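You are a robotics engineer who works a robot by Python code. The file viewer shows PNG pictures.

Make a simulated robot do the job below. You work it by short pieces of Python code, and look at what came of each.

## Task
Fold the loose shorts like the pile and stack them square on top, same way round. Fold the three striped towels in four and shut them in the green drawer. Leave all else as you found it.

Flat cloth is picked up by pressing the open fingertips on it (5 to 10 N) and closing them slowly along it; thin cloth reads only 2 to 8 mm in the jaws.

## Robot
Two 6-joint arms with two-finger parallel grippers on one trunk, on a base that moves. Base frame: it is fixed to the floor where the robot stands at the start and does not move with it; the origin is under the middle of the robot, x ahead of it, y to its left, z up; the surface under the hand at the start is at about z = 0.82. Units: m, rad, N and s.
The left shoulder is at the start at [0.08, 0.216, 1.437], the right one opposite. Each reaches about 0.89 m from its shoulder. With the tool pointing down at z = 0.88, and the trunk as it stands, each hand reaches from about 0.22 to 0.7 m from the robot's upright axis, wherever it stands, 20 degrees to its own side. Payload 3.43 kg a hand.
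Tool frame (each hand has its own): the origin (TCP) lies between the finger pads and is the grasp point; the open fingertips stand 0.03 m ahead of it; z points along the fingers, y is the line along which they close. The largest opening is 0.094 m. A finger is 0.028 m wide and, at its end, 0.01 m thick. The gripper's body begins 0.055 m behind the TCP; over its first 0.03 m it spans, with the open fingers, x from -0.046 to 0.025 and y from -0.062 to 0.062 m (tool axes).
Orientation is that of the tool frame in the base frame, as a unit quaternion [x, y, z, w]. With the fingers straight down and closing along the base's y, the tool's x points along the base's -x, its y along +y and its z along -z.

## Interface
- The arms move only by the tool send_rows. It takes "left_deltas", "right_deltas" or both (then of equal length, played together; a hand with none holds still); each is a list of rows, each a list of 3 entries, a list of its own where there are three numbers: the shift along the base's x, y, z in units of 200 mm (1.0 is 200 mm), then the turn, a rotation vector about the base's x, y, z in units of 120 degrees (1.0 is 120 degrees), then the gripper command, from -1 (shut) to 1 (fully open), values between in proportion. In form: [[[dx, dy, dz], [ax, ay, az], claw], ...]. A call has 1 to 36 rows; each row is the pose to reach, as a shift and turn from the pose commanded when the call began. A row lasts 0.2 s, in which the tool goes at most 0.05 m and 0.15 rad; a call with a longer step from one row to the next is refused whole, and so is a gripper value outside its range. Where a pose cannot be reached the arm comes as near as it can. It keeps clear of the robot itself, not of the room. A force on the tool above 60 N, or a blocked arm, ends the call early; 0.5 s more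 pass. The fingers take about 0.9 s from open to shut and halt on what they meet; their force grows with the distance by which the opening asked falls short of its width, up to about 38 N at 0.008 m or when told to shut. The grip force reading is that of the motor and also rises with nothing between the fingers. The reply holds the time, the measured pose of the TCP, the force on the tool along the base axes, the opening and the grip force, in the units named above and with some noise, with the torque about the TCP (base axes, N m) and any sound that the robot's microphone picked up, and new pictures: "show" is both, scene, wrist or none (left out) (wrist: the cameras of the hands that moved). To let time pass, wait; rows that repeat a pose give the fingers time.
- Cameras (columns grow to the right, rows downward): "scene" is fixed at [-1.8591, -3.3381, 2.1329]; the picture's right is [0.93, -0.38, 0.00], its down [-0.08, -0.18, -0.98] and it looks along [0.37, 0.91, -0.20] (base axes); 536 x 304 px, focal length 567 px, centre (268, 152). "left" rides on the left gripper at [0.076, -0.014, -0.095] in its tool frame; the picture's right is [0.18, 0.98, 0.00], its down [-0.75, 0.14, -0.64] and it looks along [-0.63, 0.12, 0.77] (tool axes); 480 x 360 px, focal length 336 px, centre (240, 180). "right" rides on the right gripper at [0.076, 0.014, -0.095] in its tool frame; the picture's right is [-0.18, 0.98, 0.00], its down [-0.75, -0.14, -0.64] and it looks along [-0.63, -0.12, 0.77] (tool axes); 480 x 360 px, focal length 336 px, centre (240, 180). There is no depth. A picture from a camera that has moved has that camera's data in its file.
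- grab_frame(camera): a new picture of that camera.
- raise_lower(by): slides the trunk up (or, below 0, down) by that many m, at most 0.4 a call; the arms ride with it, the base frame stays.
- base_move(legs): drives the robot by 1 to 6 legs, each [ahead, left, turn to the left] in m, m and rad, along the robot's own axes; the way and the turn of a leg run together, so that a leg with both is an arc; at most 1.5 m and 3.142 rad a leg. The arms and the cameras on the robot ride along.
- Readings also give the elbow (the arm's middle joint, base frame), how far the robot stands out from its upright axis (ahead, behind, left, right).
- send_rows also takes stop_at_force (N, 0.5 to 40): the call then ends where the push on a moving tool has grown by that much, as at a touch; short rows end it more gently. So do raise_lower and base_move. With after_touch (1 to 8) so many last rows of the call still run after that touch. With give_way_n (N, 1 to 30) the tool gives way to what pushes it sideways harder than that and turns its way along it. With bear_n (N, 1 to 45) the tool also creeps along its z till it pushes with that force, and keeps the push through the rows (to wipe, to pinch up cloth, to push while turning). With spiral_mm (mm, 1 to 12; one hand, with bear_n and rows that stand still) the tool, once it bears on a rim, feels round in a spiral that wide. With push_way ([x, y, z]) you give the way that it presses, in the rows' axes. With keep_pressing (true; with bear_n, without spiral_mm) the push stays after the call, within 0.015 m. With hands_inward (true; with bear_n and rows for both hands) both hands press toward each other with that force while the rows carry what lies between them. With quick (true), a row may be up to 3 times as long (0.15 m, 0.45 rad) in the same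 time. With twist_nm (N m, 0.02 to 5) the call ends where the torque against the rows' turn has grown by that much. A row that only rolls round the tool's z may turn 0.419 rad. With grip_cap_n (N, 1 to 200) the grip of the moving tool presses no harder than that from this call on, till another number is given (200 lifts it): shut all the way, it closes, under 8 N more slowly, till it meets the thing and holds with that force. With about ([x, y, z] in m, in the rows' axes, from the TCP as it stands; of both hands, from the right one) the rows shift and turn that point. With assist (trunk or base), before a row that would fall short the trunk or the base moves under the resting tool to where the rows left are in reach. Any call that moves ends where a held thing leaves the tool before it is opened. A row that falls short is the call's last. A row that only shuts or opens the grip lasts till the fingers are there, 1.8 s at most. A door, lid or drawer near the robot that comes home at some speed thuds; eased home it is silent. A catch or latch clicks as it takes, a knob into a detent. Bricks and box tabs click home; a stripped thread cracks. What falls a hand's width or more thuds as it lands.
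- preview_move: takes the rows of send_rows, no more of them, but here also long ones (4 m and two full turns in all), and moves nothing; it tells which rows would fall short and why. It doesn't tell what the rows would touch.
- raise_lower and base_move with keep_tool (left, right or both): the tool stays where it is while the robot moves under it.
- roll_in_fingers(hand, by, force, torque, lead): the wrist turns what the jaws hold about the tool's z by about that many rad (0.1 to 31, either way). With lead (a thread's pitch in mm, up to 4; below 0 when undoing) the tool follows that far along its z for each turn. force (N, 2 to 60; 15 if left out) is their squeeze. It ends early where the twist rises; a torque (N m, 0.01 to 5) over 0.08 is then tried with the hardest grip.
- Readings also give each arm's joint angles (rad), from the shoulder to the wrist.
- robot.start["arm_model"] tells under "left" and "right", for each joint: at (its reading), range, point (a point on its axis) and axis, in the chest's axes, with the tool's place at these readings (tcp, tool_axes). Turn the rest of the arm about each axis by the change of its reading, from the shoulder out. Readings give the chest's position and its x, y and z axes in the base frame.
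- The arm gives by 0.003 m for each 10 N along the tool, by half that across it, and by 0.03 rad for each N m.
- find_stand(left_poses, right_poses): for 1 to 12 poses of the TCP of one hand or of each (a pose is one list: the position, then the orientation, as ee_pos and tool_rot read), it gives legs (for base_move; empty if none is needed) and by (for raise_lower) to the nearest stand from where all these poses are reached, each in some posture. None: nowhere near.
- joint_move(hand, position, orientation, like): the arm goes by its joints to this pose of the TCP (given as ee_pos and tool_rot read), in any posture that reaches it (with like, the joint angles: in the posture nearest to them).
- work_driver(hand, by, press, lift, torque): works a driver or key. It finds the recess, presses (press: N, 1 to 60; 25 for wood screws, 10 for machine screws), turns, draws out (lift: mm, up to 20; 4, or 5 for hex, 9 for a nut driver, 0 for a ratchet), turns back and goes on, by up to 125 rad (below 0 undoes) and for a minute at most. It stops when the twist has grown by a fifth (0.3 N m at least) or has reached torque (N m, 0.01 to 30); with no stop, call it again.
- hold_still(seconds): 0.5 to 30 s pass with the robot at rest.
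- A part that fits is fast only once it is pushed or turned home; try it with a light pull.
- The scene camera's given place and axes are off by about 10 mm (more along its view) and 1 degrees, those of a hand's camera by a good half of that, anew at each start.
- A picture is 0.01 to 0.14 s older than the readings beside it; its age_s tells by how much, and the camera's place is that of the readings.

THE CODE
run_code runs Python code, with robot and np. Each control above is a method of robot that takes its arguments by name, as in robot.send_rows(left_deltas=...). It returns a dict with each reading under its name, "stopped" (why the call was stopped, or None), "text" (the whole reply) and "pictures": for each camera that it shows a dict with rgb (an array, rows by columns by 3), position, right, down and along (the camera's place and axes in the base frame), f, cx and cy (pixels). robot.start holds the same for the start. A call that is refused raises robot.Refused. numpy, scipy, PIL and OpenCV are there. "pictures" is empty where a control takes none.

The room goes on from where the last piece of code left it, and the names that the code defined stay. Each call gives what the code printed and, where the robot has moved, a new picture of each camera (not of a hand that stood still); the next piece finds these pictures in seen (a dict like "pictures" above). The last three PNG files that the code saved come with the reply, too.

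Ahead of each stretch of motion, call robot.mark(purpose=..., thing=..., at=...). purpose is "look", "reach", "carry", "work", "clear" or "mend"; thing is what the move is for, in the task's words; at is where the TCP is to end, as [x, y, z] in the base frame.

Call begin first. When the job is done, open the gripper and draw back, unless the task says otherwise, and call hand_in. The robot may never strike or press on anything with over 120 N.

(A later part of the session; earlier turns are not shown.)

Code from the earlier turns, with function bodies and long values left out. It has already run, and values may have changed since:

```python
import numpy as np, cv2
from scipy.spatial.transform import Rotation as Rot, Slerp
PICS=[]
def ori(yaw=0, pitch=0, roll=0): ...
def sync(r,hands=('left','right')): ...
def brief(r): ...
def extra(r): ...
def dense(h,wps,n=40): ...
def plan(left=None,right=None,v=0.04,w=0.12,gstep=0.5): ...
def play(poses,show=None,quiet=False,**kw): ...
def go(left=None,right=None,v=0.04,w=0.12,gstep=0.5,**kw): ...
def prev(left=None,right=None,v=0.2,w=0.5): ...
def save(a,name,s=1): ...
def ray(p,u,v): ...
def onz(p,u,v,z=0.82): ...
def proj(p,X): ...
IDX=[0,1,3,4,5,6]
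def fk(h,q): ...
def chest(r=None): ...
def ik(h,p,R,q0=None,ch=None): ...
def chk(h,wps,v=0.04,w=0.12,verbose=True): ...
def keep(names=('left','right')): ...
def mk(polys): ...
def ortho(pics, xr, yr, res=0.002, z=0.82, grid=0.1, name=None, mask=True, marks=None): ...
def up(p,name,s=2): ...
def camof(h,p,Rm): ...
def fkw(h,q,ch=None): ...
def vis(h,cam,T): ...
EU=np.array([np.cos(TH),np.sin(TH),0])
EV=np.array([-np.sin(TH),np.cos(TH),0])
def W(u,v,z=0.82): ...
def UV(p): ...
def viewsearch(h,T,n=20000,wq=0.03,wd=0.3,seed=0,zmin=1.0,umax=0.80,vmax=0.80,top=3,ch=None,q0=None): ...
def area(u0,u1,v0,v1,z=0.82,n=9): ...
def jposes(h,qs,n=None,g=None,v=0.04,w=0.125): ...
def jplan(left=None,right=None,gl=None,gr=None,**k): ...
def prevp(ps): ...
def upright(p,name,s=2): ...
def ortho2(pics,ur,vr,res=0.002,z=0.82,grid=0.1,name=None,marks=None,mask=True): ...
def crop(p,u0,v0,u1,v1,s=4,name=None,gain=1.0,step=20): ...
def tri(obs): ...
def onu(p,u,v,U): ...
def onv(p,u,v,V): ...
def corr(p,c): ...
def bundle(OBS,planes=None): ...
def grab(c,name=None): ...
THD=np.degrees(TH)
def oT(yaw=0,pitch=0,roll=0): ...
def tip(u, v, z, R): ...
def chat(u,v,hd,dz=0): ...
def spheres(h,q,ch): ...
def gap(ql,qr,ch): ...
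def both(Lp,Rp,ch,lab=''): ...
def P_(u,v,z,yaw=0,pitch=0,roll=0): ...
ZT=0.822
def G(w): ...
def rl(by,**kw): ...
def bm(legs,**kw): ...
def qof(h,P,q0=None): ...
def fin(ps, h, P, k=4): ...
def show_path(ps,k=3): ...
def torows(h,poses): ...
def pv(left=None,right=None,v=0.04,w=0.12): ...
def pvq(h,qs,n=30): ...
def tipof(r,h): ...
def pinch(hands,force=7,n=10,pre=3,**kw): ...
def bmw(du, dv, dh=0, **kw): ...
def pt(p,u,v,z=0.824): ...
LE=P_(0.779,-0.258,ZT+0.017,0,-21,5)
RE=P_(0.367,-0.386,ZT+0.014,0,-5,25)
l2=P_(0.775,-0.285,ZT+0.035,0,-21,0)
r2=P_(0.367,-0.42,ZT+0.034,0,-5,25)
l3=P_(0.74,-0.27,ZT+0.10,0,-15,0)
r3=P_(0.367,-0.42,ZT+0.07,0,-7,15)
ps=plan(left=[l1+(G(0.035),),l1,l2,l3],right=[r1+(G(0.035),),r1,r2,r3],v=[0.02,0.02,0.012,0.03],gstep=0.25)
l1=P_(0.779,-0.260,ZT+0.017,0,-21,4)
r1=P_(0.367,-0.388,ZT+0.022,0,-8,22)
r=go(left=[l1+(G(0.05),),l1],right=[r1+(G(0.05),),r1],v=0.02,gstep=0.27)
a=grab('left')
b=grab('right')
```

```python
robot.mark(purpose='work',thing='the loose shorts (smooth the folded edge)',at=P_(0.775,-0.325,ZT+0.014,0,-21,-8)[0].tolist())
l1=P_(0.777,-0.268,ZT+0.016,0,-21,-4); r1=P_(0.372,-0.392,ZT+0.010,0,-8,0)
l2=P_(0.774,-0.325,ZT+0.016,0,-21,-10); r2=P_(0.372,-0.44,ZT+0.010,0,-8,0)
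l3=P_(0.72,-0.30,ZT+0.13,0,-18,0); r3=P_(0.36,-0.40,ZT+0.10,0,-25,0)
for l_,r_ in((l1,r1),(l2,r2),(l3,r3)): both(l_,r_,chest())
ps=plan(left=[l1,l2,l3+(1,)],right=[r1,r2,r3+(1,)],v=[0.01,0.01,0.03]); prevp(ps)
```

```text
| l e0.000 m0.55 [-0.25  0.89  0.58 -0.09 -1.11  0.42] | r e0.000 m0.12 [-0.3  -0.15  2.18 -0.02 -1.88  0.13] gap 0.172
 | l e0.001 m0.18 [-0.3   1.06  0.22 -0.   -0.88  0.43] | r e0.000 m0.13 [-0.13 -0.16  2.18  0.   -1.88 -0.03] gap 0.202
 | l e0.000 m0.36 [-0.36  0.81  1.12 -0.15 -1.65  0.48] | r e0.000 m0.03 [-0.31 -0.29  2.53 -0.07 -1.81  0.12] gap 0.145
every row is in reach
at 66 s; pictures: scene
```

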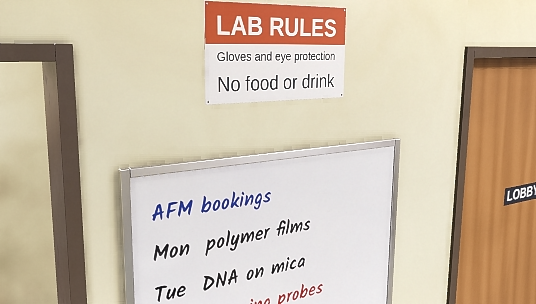

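```python
l2=P_(0.774,-0.325,ZT+0.019,0,-21,-10)
l3=P_(0.70,-0.27,ZT+0.12,0,-8,0); r3=P_(0.35,-0.38,ZT+0.085,0,-20,0)
both(l3,r3,chest())
ps=plan(left=[l1,l2,l3+(1,)],right=[r1,r2,r3+(1,)],v=[0.01,0.01,0.03]); prevp(ps)
r=play(ps)
robot.mark(purpose='look',thing='the half-folded shorts',at=(l3[0]+[0,0,0.13]).tolist())
r=rl(0.13)
a=grab('left'); b=grab('right')
ortho2([a,b],(0.25,0.9),(-0.5,0.05),res=0.0007,z=0.826,grid=0.05,name='c');
```

```text
| l e0.000 m0.22 [-0.3   0.82  1.09 -0.06 -1.79  0.44] | r e0.000 m0.08 [-0.4  -0.26  2.49 -0.08 -1.88  0.2 ] gap 0.152
every row is in reach
t 69.8 stopped None
  left [0.7297, -0.1562, 0.9705] [-0.077, 0.994, 0.005, 0.07] F [0.6, 3.2, 0.4] w 0.0937 gf 0.2
  right [0.3954, -0.3218, 0.9348] [-0.077, 0.983, 0.015, 0.168] F [0.1, -1.1, -1.3] w 0.0937 gf 0.0
  > left joints allow a turn about the tool's z of: [3.316, -2.443]
  > right joints allow a turn about the tool's z of: [2.793, -3.142]
t 71.8 stopped None
  left [0.7298, -0.1563, 1.0997] [-0.077, 0.994, 0.005, 0.07] F [-1.1, 0.1, 1.6] w 0.0937 gf 0.1
  right [0.395, -0.3218, 1.0637] [-0.077, 0.983, 0.015, 0.167] F [-1.8, -1.3, -1.1] w 0.0937 gf 0.0
at 72 s; pictures: scene, right, left, c.png
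```

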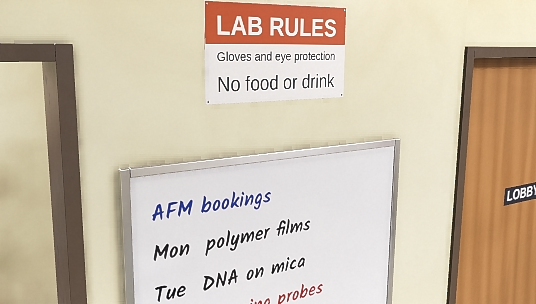

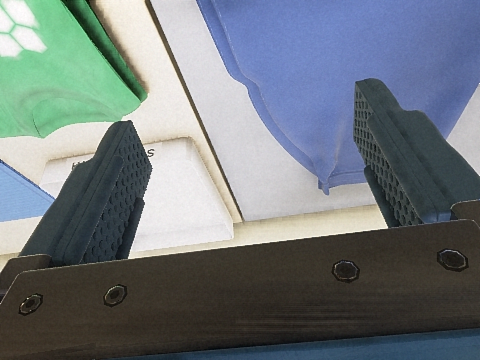

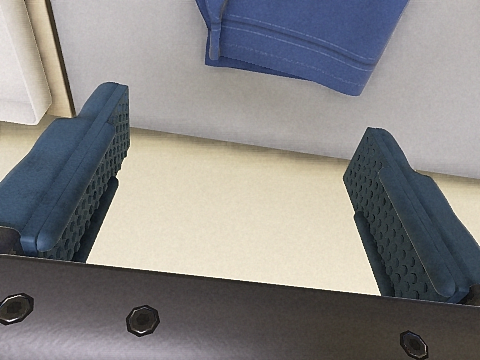

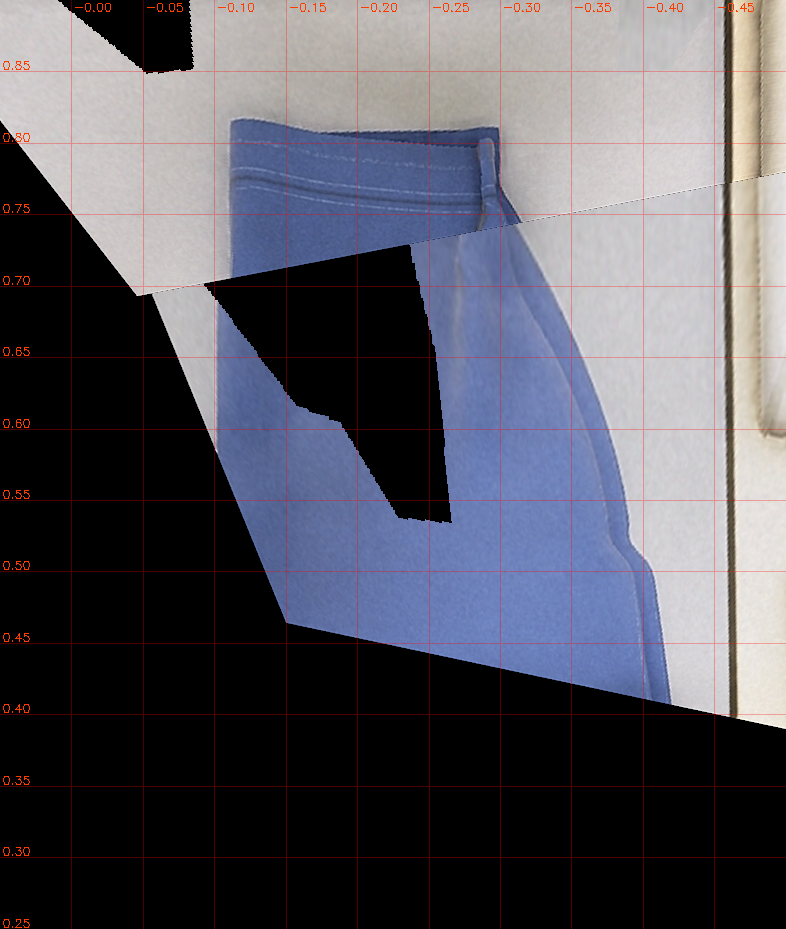

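```python
print(chest())
Q0={'left':[0.1,0.3,0,1.5,0,-1.7,0],'right':[0.1,0.3,0,1.5,0,-1.7,0]}
def oS(yaw,lean=0,side=0):
    # tool down with the given yaw (table frame), then fingers leaned toward +u by lean and toward +v by side
    return Rot.from_rotvec(EV*np.radians(-lean))*Rot.from_rotvec(EU*np.radians(side))*oT(yaw)
def S_(u,v,z,yaw,lean=0,side=0):
    R=oS(yaw,lean,side); return (tip(u,v,z,R),R)
def both(Lp,Rp,ch,lab=''):
    out={}; s=lab
    for h,P in(('left',Lp),('right',Rp)):
        if P is None: continue
        best=None
        for q7 in(0,1.6,-1.6):
            q0=np.array(Q0[h],float); q0[6]=q7
            q,e,m=ik(h,P[0],P[1],q0,ch)
            if best is None or e<best[1]-1e-3: best=(q,e,m)
            if e<1e-3: break
        q,e,m=best; out[h]=q; s+=' | %s e%.3f m%.2f %s%s'%(h[0],e,m,np.round(q[IDX],2),' BODY' if q[0]<-0.96 else '')
    if len(out)==2: s+=' gap %.3f'%gap(out['left'],out['right'],ch)
    print(s); return out
c=chest()
both(S_(0.53,-0.128,ZT+0.1,-90),S_(0.53,-0.365,ZT+0.1,90),c,'hover')
both(S_(0.53,-0.128,ZT,-90),S_(0.53,-0.365,ZT,90),c,'pinch')
for z,l in((0.15,0),(0.22,15),(0.3,35),(0.33,40)): both(S_(0.53,-0.128,ZT+z,-90,l),S_(0.53,-0.365,ZT+z,90,l),c,'lift')
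for B in((-0.12,0.08,35),(-0.08,0.08,30),(-0.1,0.08,45)):
    c2=chat(*B,0.07); print(B)
    for u,z,l in((0.58,1.12,35),(0.42,0.98,42),(0.263,0.868,50),(0.20,0.93,50)): both(S_(u,0.553,z,-90,l),S_(u,0.316,z,90,l),c2,'lay')
```

```text
(array([ 0.0466, -0.2007,  1.4552]), array([[ 1.e+00, -2.e-04,  3.e-04],
       [ 2.e-04,  1.e+00, -1.e-04],
       [-3.e-04,  1.e-04,  1.e+00]]))
hover | l e0.000 m0.16 [-0.14  0.19  1.65  0.   -1.84 -1.27] | r e0.000 m0.23 [-0.3   0.34  1.44 -0.   -1.78 -1.43] gap 0.137
pinch | l e0.000 m0.48 [-0.14  0.19  1.34  0.   -1.53 -1.27] | r e0.000 m0.55 [-0.3   0.37  1.09 -0.   -1.46 -1.43] gap 0.137
lift | l e0.000 m0.01 [-0.14  0.22  1.77  0.   -1.99 -1.27] | r e0.000 m0.08 [-0.3   0.37  1.56 -0.   -1.93 -1.43] gap 0.137
lift | l e0.000 m0.02 [-0.19  0.15  2.09 -0.1  -1.99 -1.28] | r e0.000 m0.08 [-0.32  0.28  1.91 -0.04 -1.92 -1.43] gap 0.137
lift | l e0.000 m0.14 [-0.27  0.07  2.37 -0.25 -1.86 -1.29] | r e0.000 m0.21 [-0.35  0.18  2.22 -0.11 -1.8  -1.44] gap 0.137
lift | l e0.000 m0.13 [-0.3   0.07  2.44 -0.3  -1.86 -1.3 ] | r e0.000 m0.22 [-0.36  0.18  2.3  -0.13 -1.79 -1.44] gap 0.137
(-0.12, 0.08, 35)
lay | l e0.014 m0.18 [-0.23  1.18  0.22  0.29 -0.83 -2.08] | r e0.000 m0.48 [-0.16  0.55  1.44 -0.41 -1.53 -0.88] gap 0.122
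lay | l e0.000 m0.77 [-0.09  0.45  1.11  0.42 -0.94 -2.23] | r e0.000 m0.66 [-0.47  0.16  1.52 -0.65 -1.34 -0.45] gap 0.108
lay | l e0.000 m0.17 [ 0.15  0.09  1.17  0.87 -0.77 -2.83] | r e0.000 m0.66 [-0.92  0.11  1.15 -0.9  -1.35  0.22] gap 0.081
lay | l e0.000 m0.27 [ 0.29 -0.09  1.58  0.78 -1.02 -2.73] | r e0.000 m0.39 [-1.09  0.06  1.42 -0.86 -1.61  0.16] BODY gap 0.050
(-0.08, 0.08, 30)
lay | l e0.000 m0.82 [-0.11  0.85  0.89  0.25 -1.18 -2.01] | r e0.000 m0.44 [-0.31  0.53  1.48 -0.44 -1.57 -0.84] gap 0.120
lay | l e0.000 m0.75 [ 0.05  0.28  1.37  0.43 -1.04 -2.25] | r e0.000 m0.62 [-0.64  0.17  1.51 -0.67 -1.39 -0.38] gap 0.101
lay | l e0.000 m0.09 [ 0.36 -0.04  1.32  0.89 -0.87 -2.91] | r e0.000 m0.61 [-1.08  0.16  1.09 -0.89 -1.39  0.27] BODY gap 0.061
lay | l e0.000 m0.14 [ 0.54 -0.19  1.67  0.83 -1.13 -2.86] | r e0.000 m0.35 [-1.25  0.12  1.35 -0.85 -1.65  0.21] BODY gap 0.018
(-0.1, 0.08, 45)
lay | l e0.033 m0.18 [-0.4   1.19  0.22  0.29 -0.81 -2.09] | r e0.000 m0.39 [ 0.01  0.41  1.68 -0.42 -1.62 -0.91] gap 0.120
lay | l e0.000 m0.74 [-0.26  0.53  0.97  0.44 -0.89 -2.27] | r e0.000 m0.61 [-0.35  0.03  1.69 -0.66 -1.4  -0.42] gap 0.108
lay | l e0.000 m0.16 [-0.03  0.16  1.08  0.88 -0.75 -2.85] | r e0.000 m0.56 [-0.86  0.01  1.28 -0.88 -1.45  0.27] gap 0.083
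lay | l e0.000 m0.28 [ 0.1  -0.03  1.51  0.78 -1.01 -2.72] | r e0.000 m0.29 [-1.05 -0.02  1.51 -0.84 -1.72  0.23] BODY gap 0.053
at 72 s; pictures: none, as the robot has not moved
```

```python
HL=S_(0.53,-0.128,ZT+0.10,-90); HR=S_(0.53,-0.365,ZT+0.10,90)
o=both(HL,HR,chest())
ps=jplan(left=[o['left']],right=[o['right']],gl=G(0.08),gr=G(0.08)); fin(ps,'left',HL); fin(ps,'right',HR); show_path(ps); prevp(ps)
robot.mark(purpose='reach',thing='the loose shorts (cross crease)',at=HL[0].tolist())
r=play(ps)
a=grab('left'); b=grab('right')
ortho2([a],(0.25,0.85),(-0.5,0.0),res=0.0007,z=0.827,grid=0.05,name='a',mask=False);
ortho2([b],(0.25,0.85),(-0.5,0.0),res=0.0007,z=0.827,grid=0.05,name='b',mask=False);
```

```text
| l e0.000 m0.16 [-0.14  0.19  1.65  0.   -1.84 -1.27] | r e0.000 m0.23 [-0.3   0.34  1.44 -0.   -1.78 -1.43] gap 0.137
left 13 [[0.69, -0.26, 1.05], [0.66, -0.22, 1.01], [0.62, -0.19, 0.98], [0.58, -0.16, 0.95], [0.53, -0.13, 0.92]]
right 13 [[0.37, -0.38, 1.02], [0.41, -0.37, 0.99], [0.46, -0.37, 0.96], [0.5, -0.36, 0.94], [0.53, -0.36, 0.92]]
every row is in reach
t 75.1 stopped None
  left [0.543, -0.0435, 0.953] [0.647, 0.762, 0.003, 0.002] F [0.7, 0.0, 1.0] w 0.0798 gf 0.2
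  right [0.5813, -0.2776, 0.9526] [0.762, -0.647, -0.005, -0.003] F [-1.2, -2.1, -0.2] w 0.0796 gf 0.1
  > left joints allow a turn about the tool's z of: [1.745, -4.189]
  > right joints allow a turn about the tool's z of: [4.363, -1.571]
at 75 s; pictures: scene, right, left, a.png, b.png
```

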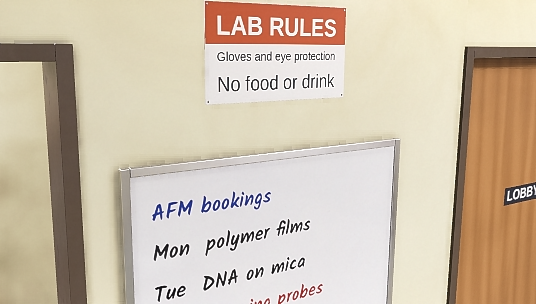

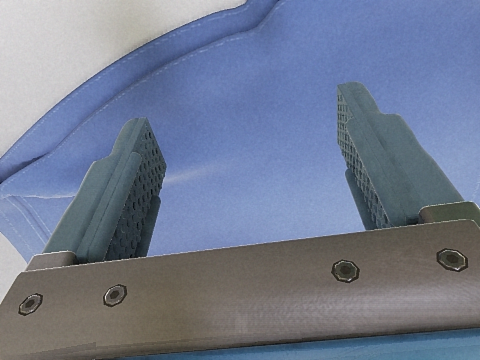

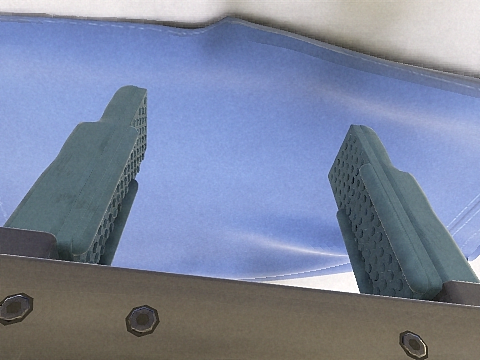

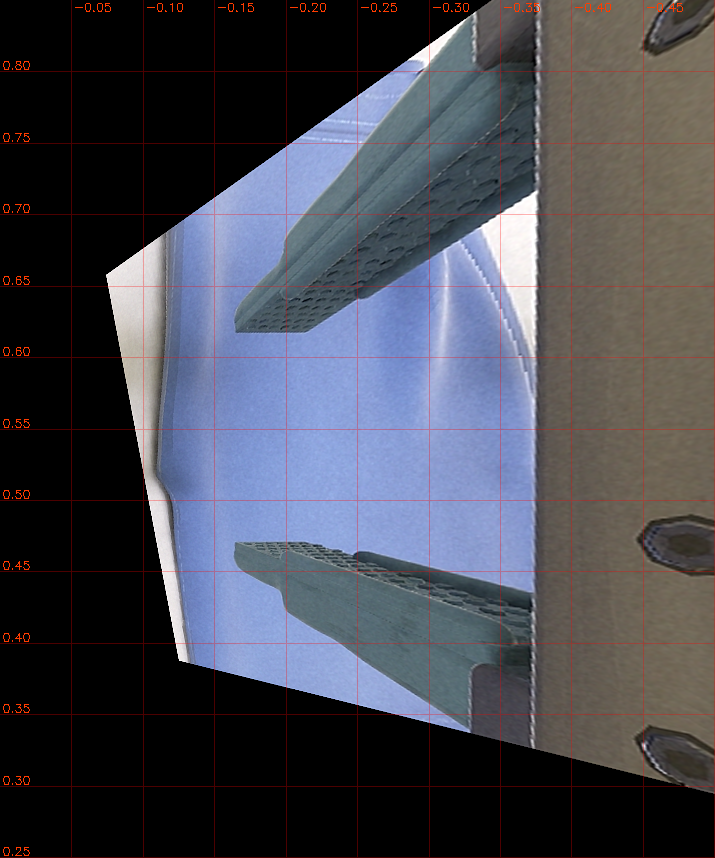

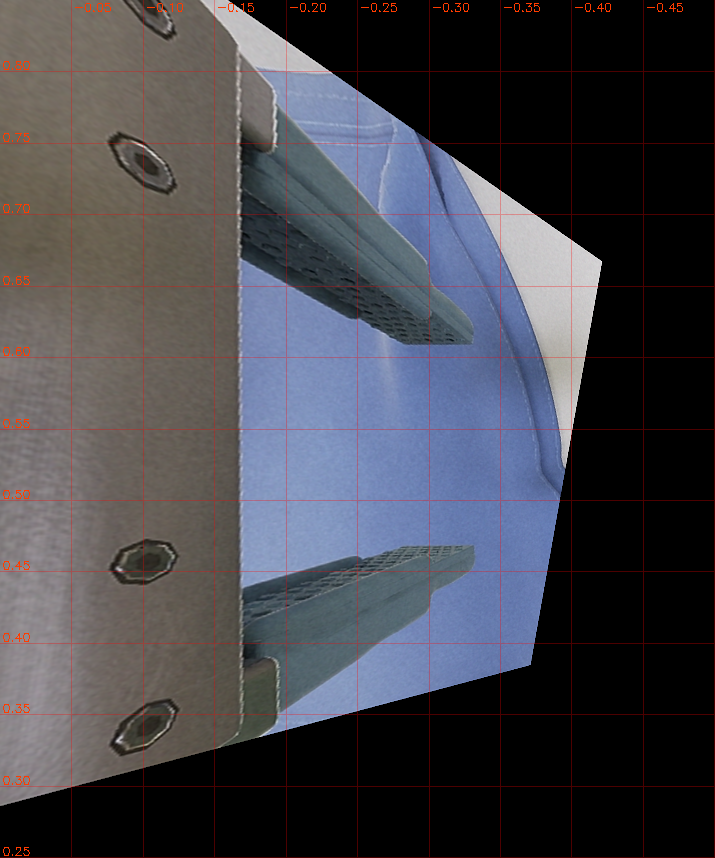

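```python
L_=S_(0.535,-0.132,ZT+0.009,-90); R_=S_(0.535,-0.368,ZT+0.009,90)
robot.mark(purpose='reach',thing='the loose shorts (cross crease)',at=L_[0].tolist())
r=go(left=[S_(0.535,-0.132,ZT+0.03,-90)+(G(0.072),),L_],right=[S_(0.535,-0.368,ZT+0.03,90)+(G(0.072),),R_],v=[0.03,0.01])
robot.mark(purpose='work',thing='the loose shorts (pinch the cross crease)',at=S_(0.535,-0.132,ZT+0.003,-90)[0].tolist())
r=pinch(['left','right'],force=9,pre=5,n=12)
a=grab('left'); b=grab('right'); save(a['rgb'],'a',2); save(b['rgb'],'b',2)
```

```text
t 76.8 stopped None
  left [0.5493, -0.0462, 0.8623] [0.647, 0.762, 0.001, 0.001] F [0.7, 1.6, 0.6] w 0.0718 gf 0.1
  right [0.5866, -0.2797, 0.8616] [0.762, -0.647, -0.003, -0.002] F [-1.6, -1.1, 0.2] w 0.0722 gf 0.1
  > left joints allow a turn about the tool's z of: [1.745, -4.189]
  > right joints allow a turn about the tool's z of: [4.363, -1.571]
t 82.3 stopped None
  left [0.55, -0.0466, 0.8576] [0.649, 0.761, 0.004, 0.005] F [0.5, 1.1, 9.8] w 0.0099 gf 36.1
  right [0.587, -0.2787, 0.8544] [0.762, -0.648, -0.001, -0.005] F [-0.5, -1.1, 10.0] w 0.0078 gf 32.7
  > left joints allow a turn about the tool's z of: [1.745, -4.189]
  > right joints allow a turn about the tool's z of: [4.363, -1.571]
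left [ 0.5362 -0.1327  0.8276]
right [ 0.536  -0.3674  0.8244]
at 82 s; pictures: scene, right, left, a.png, b.png
```

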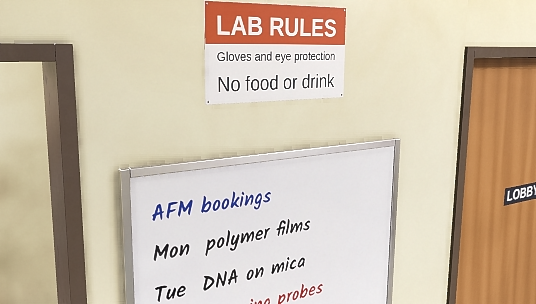

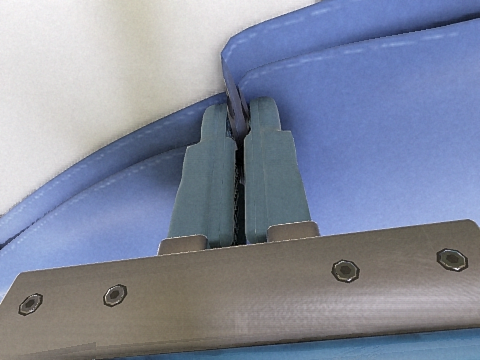

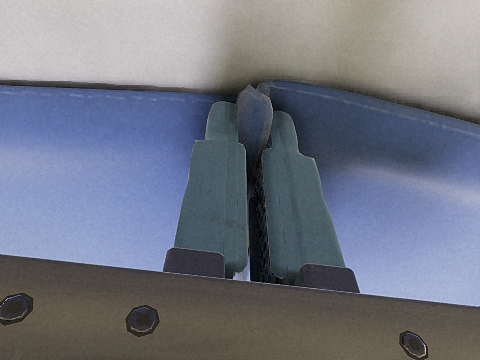

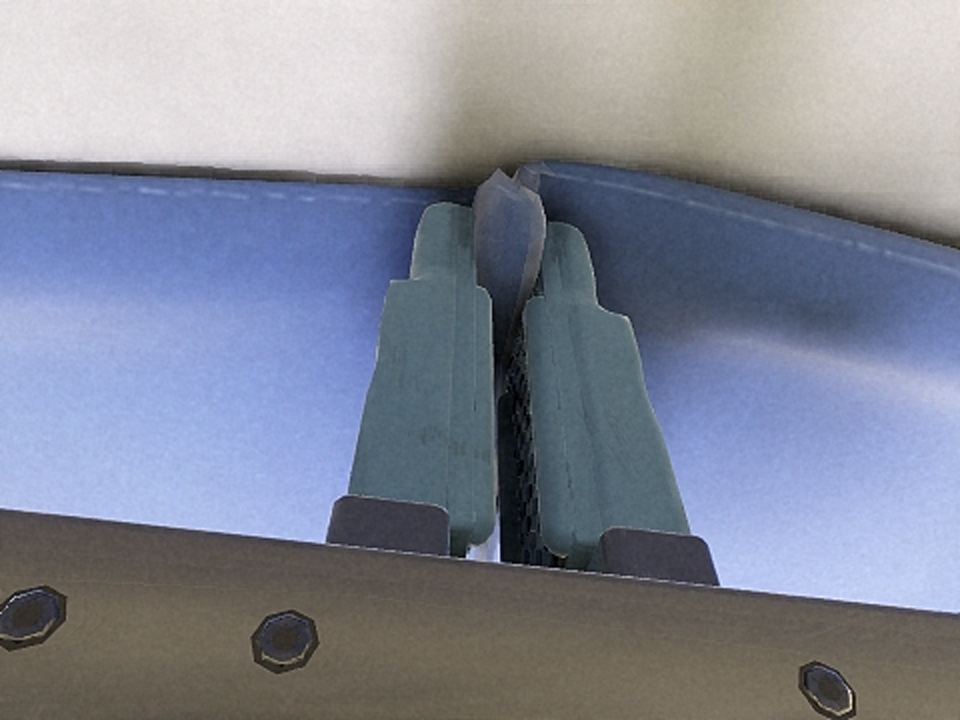

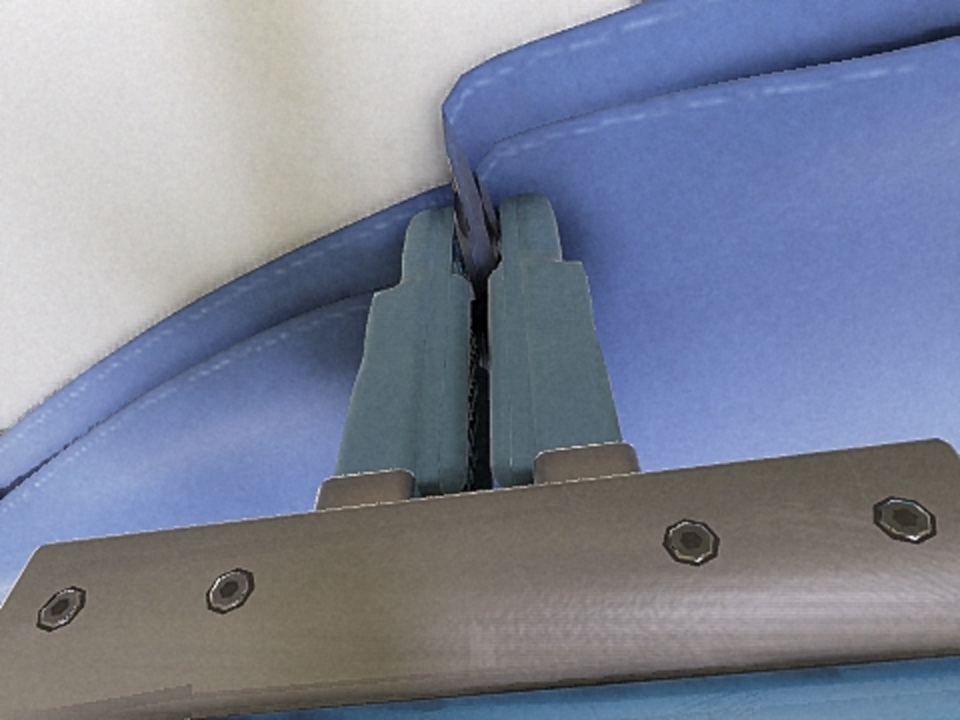

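```python
robot.mark(purpose='work',thing='the loose shorts (fold crosswise by lifting the crease)',at=S_(0.535,-0.132,ZT+0.12,-90)[0].tolist())
r=go(left=[S_(0.536,-0.132,ZT+0.04,-90),S_(0.536,-0.132,ZT+0.12,-90)],right=[S_(0.536,-0.368,ZT+0.04,90),S_(0.536,-0.368,ZT+0.12,90)],v=[0.012,0.02])
a=grab('left'); b=grab('right'); save(a['rgb'],'a',2); save(b['rgb'],'b',2)
```

```text
t 84.5 stopped None
  left [0.5492, -0.046, 0.9681] [0.649, 0.761, 0.0, -0.002] F [1.1, 2.0, 0.7] w 0.0088 gf 32.0
  right [0.5868, -0.2795, 0.9674] [0.762, -0.648, -0.002, 0.003] F [-1.1, 0.2, -2.0] w 0.0078 gf 32.7
  > left joints allow a turn about the tool's z of: [1.745, -4.189]
  > right joints allow a turn about the tool's z of: [4.363, -1.571]
at 85 s; pictures: scene, right, left, a.png, b.png
```

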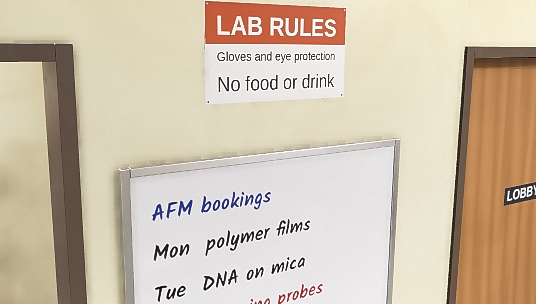

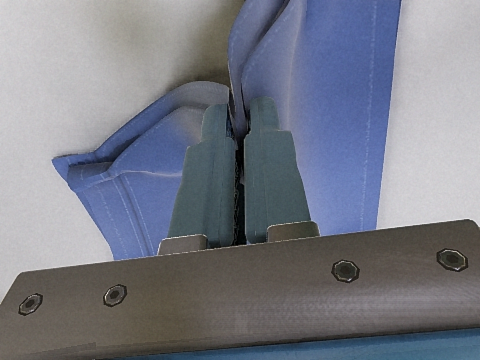

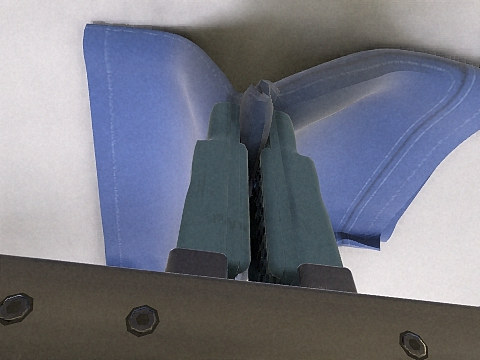

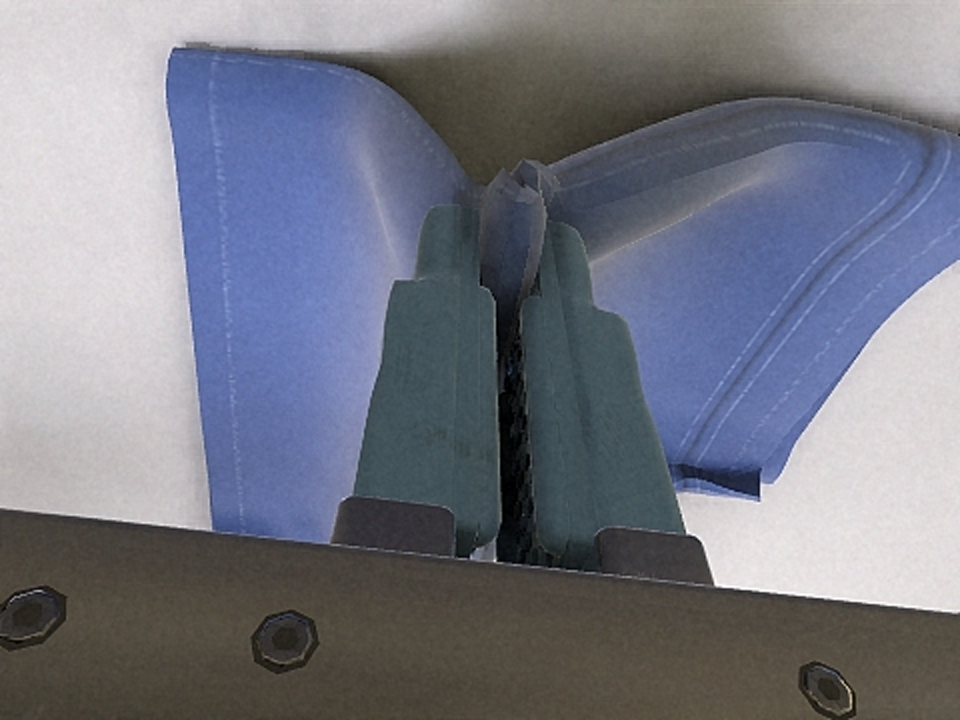

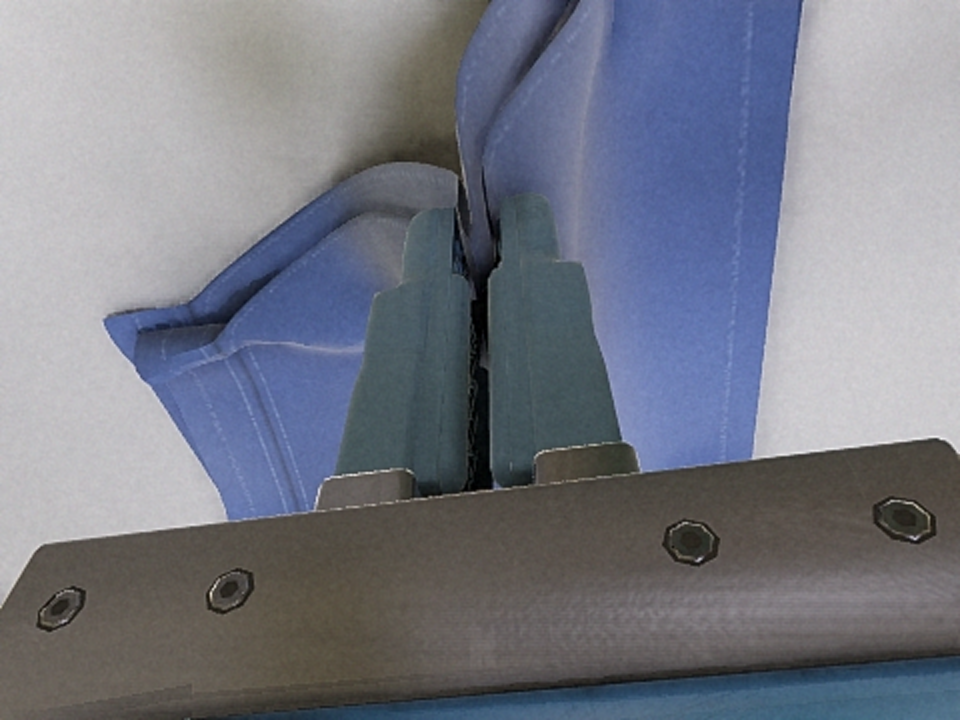

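```python
robot.mark(purpose='carry',thing='the folded shorts',at=S_(0.535,-0.132,ZT+0.30,-90,33)[0].tolist())
ps=plan(left=[S_(0.536,-0.132,ZT+0.21,-90,16),S_(0.536,-0.132,ZT+0.30,-90,33)],right=[S_(0.536,-0.368,ZT+0.21,90,16),S_(0.536,-0.368,ZT+0.30,90,33)],v=0.022); prevp(ps)
r=play(ps)
r=rl(0.05)
def basepose():
    c,A=chest(); return np.r_[UV(c),np.degrees(np.arctan2(A[1,0],A[0,0]))-THD]
def leg(frm,to):
    th=np.radians(to[2]-frm[2]); h=np.radians(frm[2]); d=np.array(to[:2])-np.array(frm[:2])
    d=np.array([[np.cos(h),np.sin(h)],[-np.sin(h),np.cos(h)]])@d
    if abs(th)>1e-4:
        V=np.array([[np.sin(th),-(1-np.cos(th))],[1-np.cos(th),np.sin(th)]])/th; d=np.linalg.solve(V,d)
    return [float(d[0]),float(d[1]),float(th)]
def drive(*tos,**kw):
    cur=basepose(); legs=[]
    for t in tos: legs.append(leg(cur,t)); cur=t
    r=bm(legs,**kw); print('base uvh',np.round(basepose(),3)); return r
robot.mark(purpose='carry',thing='the folded shorts',at=W(0.35,0.3,1.19).tolist())
r=drive((-0.09,-0.05,14))
print(tipof(r,'left'),tipof(r,'right'))
```

```text
every row is in reach
t 87.1 stopped None
  left [0.5336, -0.0485, 1.1424] [0.624, 0.731, 0.21, 0.181] F [-0.6, 2.1, 0.8] w 0.0086 gf 32.0
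  right [0.5703, -0.2826, 1.1417] [0.729, -0.625, 0.183, -0.213] F [-1.5, 0.4, -1.3] w 0.0073 gf 31.1
  > left joints allow a turn about the tool's z of: [1.571, -4.189]
  > right joints allow a turn about the tool's z of: [4.363, -1.571]
t 88.6 stopped None
  left [0.534, -0.0482, 1.192] [0.624, 0.731, 0.21, 0.181] F [-2.1, 1.4, 1.0] w 0.0086 gf 31.5
  right [0.5704, -0.2819, 1.1911] [0.729, -0.625, 0.182, -0.212] F [-2.4, 1.0, -1.5] w 0.0073 gf 31.1
t 91.6 stopped None
  left [0.3052, 0.2685, 1.1925] [0.466, 0.84, 0.244, 0.135] F [-1.2, -0.2, 1.6] w 0.0084 gf 30.5
  right [0.4307, 0.0679, 1.1923] [0.839, -0.467, 0.137, -0.245] F [-1.4, 0.1, -1.3] w 0.0071 gf 30.6
base [-0.0829, -0.062, 0.401] chest [-0.0832, -0.0616, 1.5051]
base uvh [-0.092 -0.048 13.982]
[0.3585 0.2234 1.1672] [0.4509 0.0054 1.167 ]
at 92 s; pictures: scene, right, left
```

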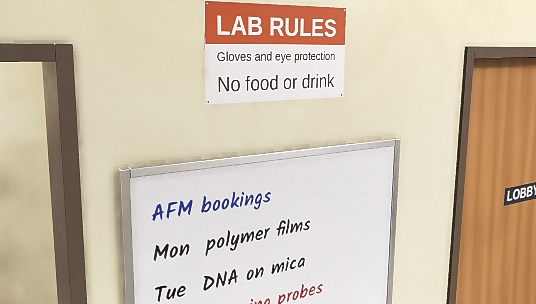

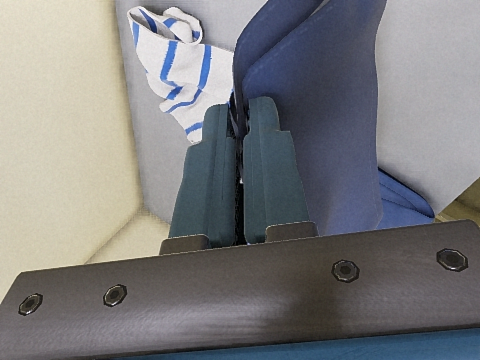

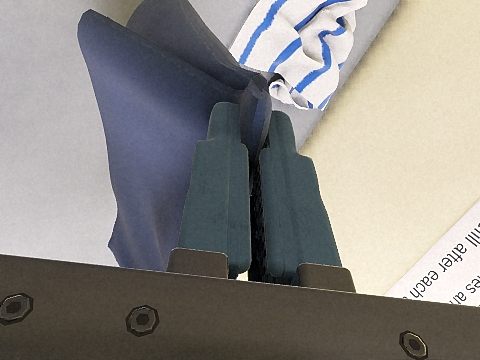

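```python
grab('left'); grab('right')
robot.mark(purpose='carry',thing='the folded shorts',at=S_(0.56,0.553,1.15,-90,35)[0].tolist())
r=drive((-0.105,0.085,37))
a=grab('left'); b=grab('right')
def pairpath(keys):
    # keys: (u,v of the middle, z, heading deg, lean); returns waypoints of both hands
    Lw=[];Rw=[]
    for u,v,z,hd,lean in keys:
        Rz=Rot.from_euler('z',hd,degrees=True); d=np.array([-np.sin(np.radians(hd)),np.cos(np.radians(hd))])*0.118
        RL=Rz*oS(-90,lean); RR=Rz*oS(90,lean)
        Lw.append((tip(u+d[0],v+d[1],z,RL),RL)); Rw.append((tip(u-d[0],v-d[1],z,RR),RR))
    return Lw,Rw
print(tipof(r,'left'),tipof(r,'right'))
Lw,Rw=pairpath([(0.36,0.44,1.165,30,34),(0.46,0.438,1.155,12,34),(0.55,0.436,1.13,0,35)])
for l_,r_ in zip(Lw,Rw): both(l_,r_,chest())
ps=plan(left=Lw,right=Rw,v=0.025,w=0.08); prevp(ps)
```

```text
t 96.8 stopped None
  left [0.1101, 0.5244, 1.1918] [0.288, 0.916, 0.266, 0.083] F [-0.5, 0.8, -0.7] w 0.0082 gf 30.4
  right [0.304, 0.3892, 1.1914] [0.915, -0.29, 0.085, -0.268] F [-2.4, -0.8, -1.5] w 0.0071 gf 30.4
base [-0.1147, 0.0664, 0.804] chest [-0.1176, 0.0688, 1.5051]
base uvh [-0.105  0.086 37.054]
[0.2024 0.5121 1.1665] [0.3728 0.3481 1.1661]
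 | l e0.000 m0.27 [-0.2   0.29  2.03 -0.05 -1.74 -1.51] | r e0.000 m0.21 [-0.31  0.25  2.1  -0.24 -1.79 -1.26] gap 0.136
 | l e0.000 m0.50 [-0.22  0.59  1.5   0.12 -1.51 -1.76] | r e0.000 m0.24 [-0.25  0.35  1.91 -0.37 -1.76 -1.05] gap 0.134
 | l e0.000 m0.69 [-0.25  0.95  0.72  0.25 -1.12 -2.02] | r e0.000 m0.36 [-0.18  0.45  1.65 -0.44 -1.65 -0.88] gap 0.120
every row is in reach
at 99 s; pictures: scene, right, left
```

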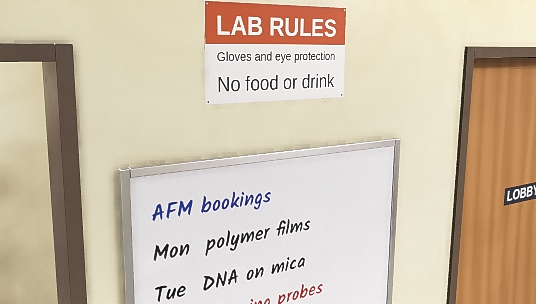

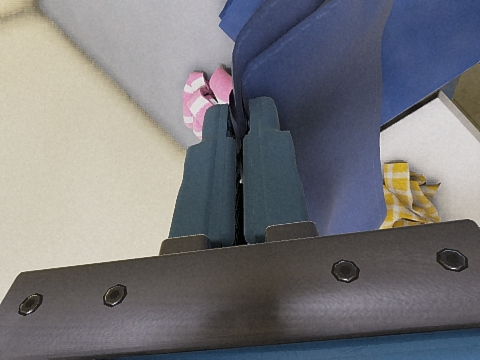

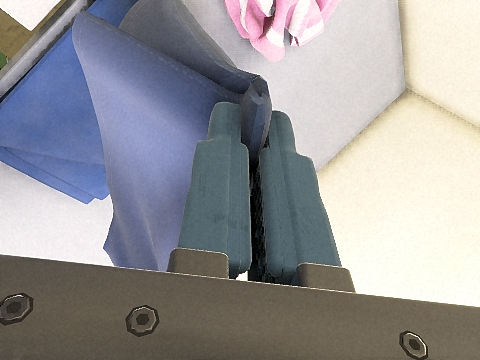

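```python
r=play(ps)
a=grab('left'); b=grab('right'); upright(a,'a',1.7); upright(b,'b',1.7)
ortho2([len(PICS)-3,len(PICS)-4],(-0.2,0.6),(0.2,0.95),res=0.001,z=0.84,grid=0.05,name='c',mask=False);
```

```text
t 103.8 stopped None
  left [0.4411, 0.6286, 1.1542] [0.62, 0.725, 0.228, 0.193] F [0.0, -0.6, -0.6] w 0.0082 gf 29.9
  right [0.477, 0.396, 1.1543] [0.727, -0.619, 0.193, -0.227] F [1.2, -2.1, -1.0] w 0.0069 gf 30.1
  > left joints allow a turn about the tool's z of: [0.873, -4.887]
  > right joints allow a turn about the tool's z of: [3.84, -2.094]
at 105 s; pictures: scene, right, left, a.png, b.png, c.png
```

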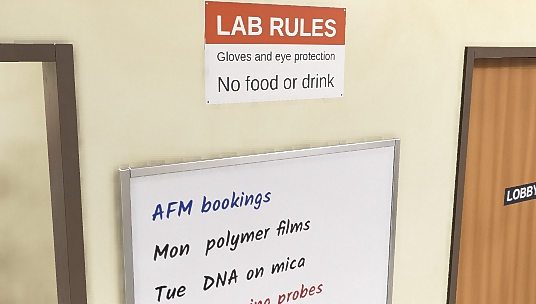

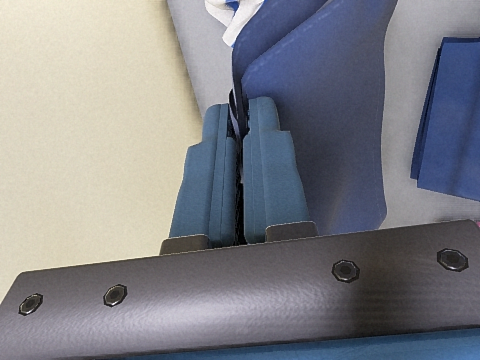

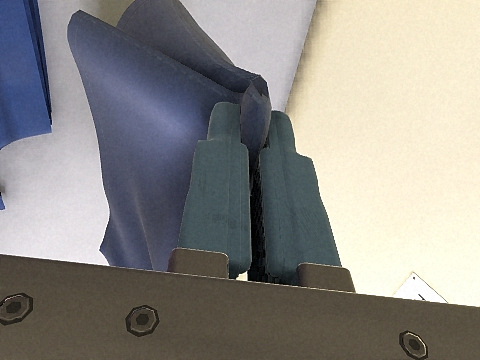

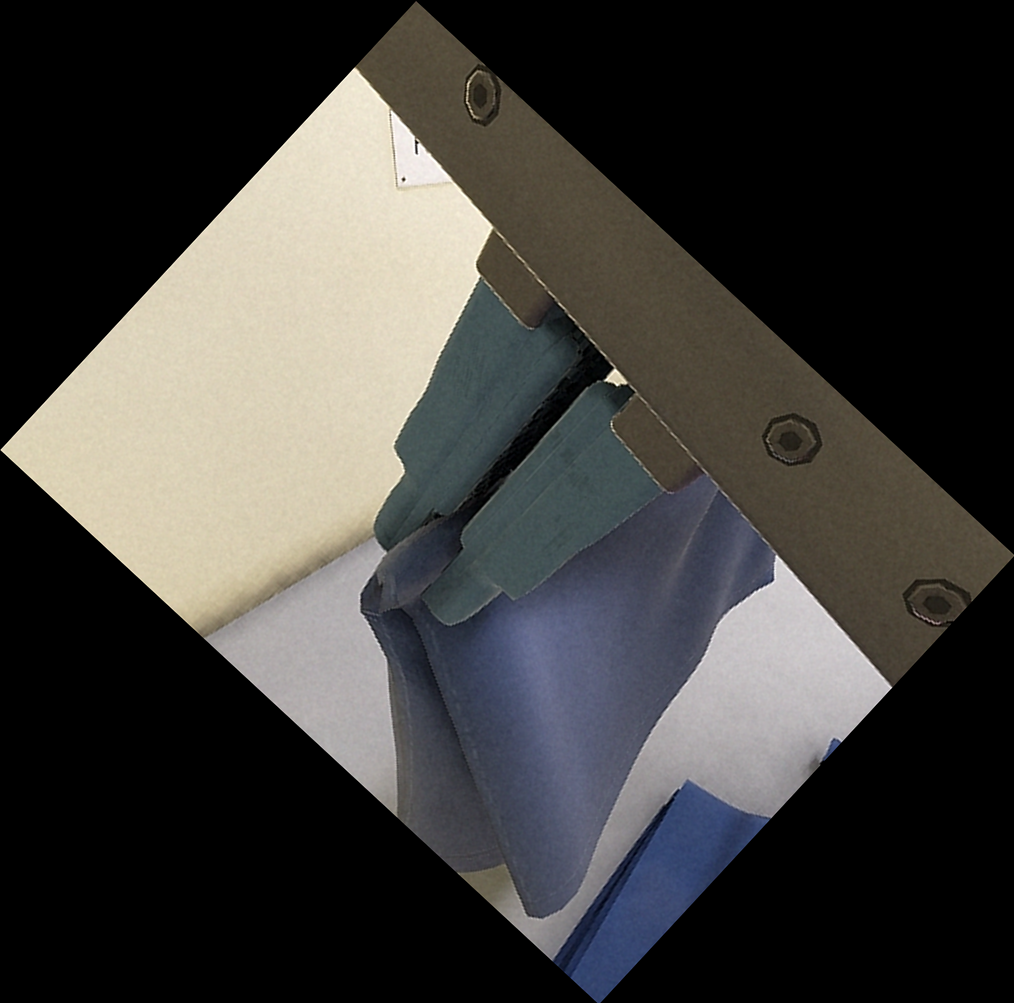

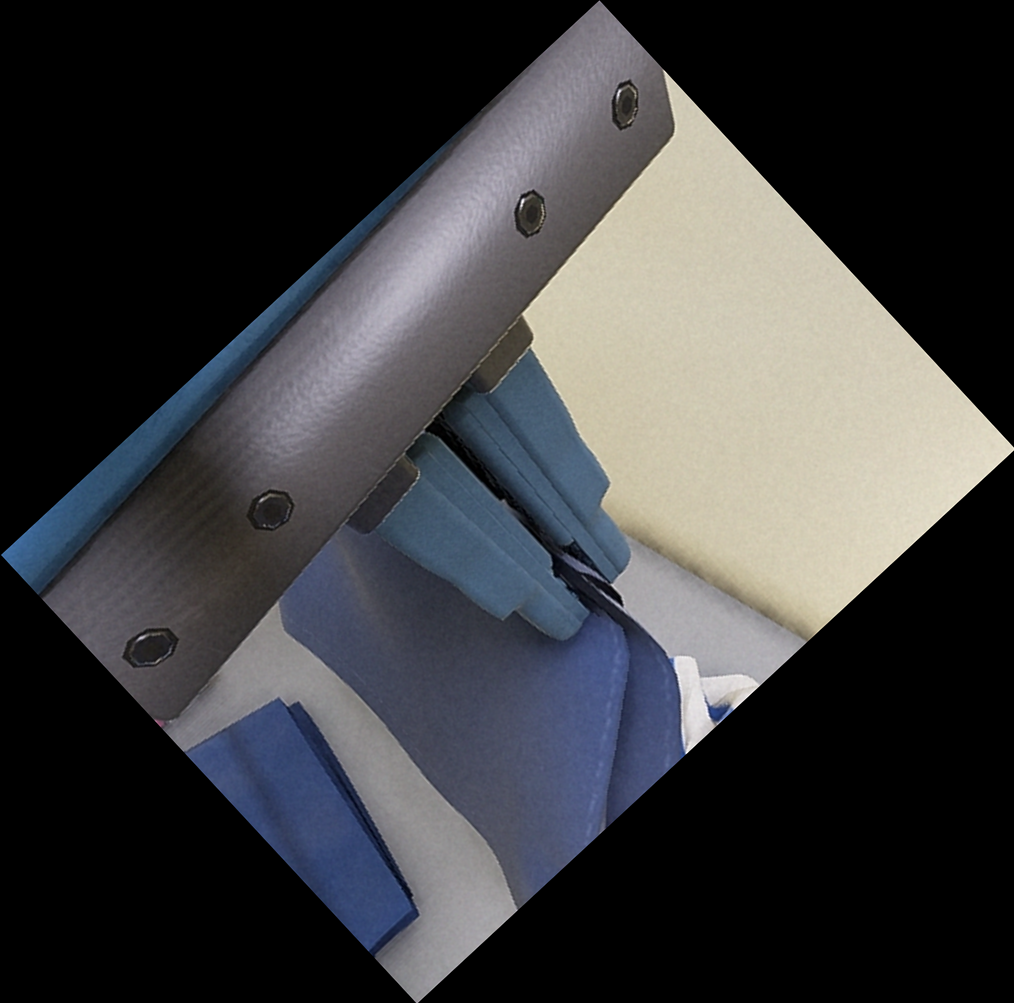

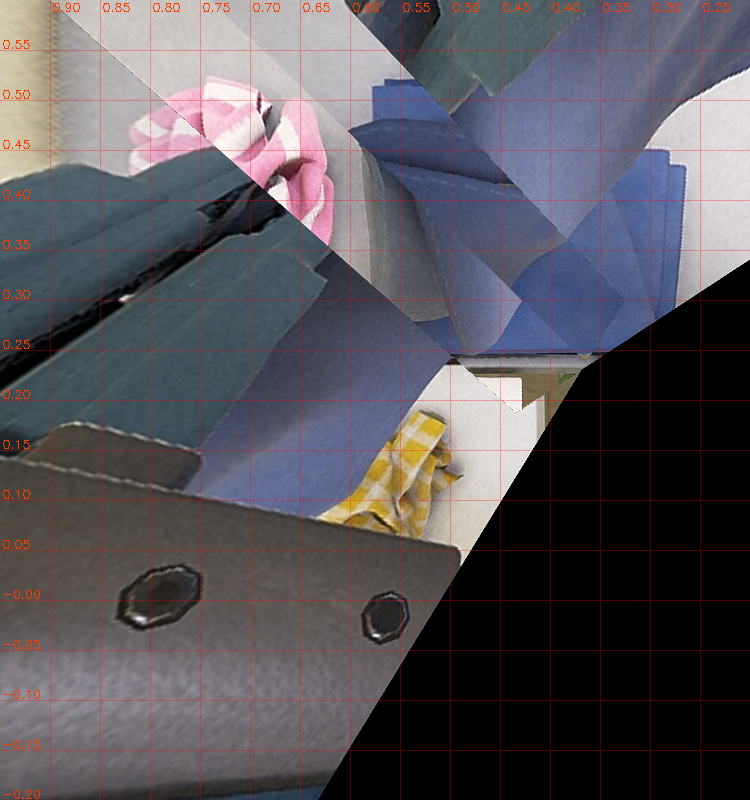

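```python
print(pt(b,441,42,0.846),pt(b,417,187,0.846),pt(a,51,132,0.846))
ZP=0.846
Lw,Rw=pairpath([(0.545,0.436,ZP+0.225,0,36),(0.50,0.436,ZP+0.175,0,39),(0.41,0.436,ZP+0.125,0,43)])
for l_,r_ in zip(Lw,Rw): both(l_,r_,chest())
ps=plan(left=Lw,right=Rw,v=0.015,w=0.08); prevp(ps)
robot.mark(purpose='carry',thing='the folded shorts (lay on the pile)',at=S_(0.27,0.554,0.868,-90,50)[0].tolist())
r=play(ps)
a=grab('left'); b=grab('right'); upright(a,'a',1.7); upright(b,'b',1.7)
```

```text
[0.517 0.381] [0.512 0.572] [0.515 0.384]
 | l e0.000 m0.53 [-0.24  0.94  0.56  0.3  -0.93 -2.09] | r e0.000 m0.51 [-0.2   0.38  1.56 -0.46 -1.5  -0.79] gap 0.119
 | l e0.000 m0.80 [-0.2   0.7   0.83  0.35 -0.93 -2.14] | r e0.000 m0.61 [-0.29  0.25  1.56 -0.54 -1.4  -0.65] gap 0.115
 | l e0.000 m0.74 [-0.11  0.39  1.17  0.45 -0.93 -2.26] | r e0.000 m0.64 [-0.51  0.1   1.57 -0.69 -1.37 -0.38] gap 0.105
every row is in reach
t 112.0 stopped None
  left [0.2985, 0.6062, 0.9946] [0.605, 0.707, 0.28, 0.236] F [-0.6, -1.4, 0.8] w 0.0082 gf 30.6
  right [0.335, 0.3732, 0.9932] [0.707, -0.605, 0.237, -0.278] F [0.7, -1.3, -0.6] w 0.0069 gf 30.1
  > left joints allow a turn about the tool's z of: [0.698, -5.236]
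  > right joints allow a turn about the tool's z of: [3.316, -2.618]
at 112 s; pictures: scene, right, left, a.png, b.png
```

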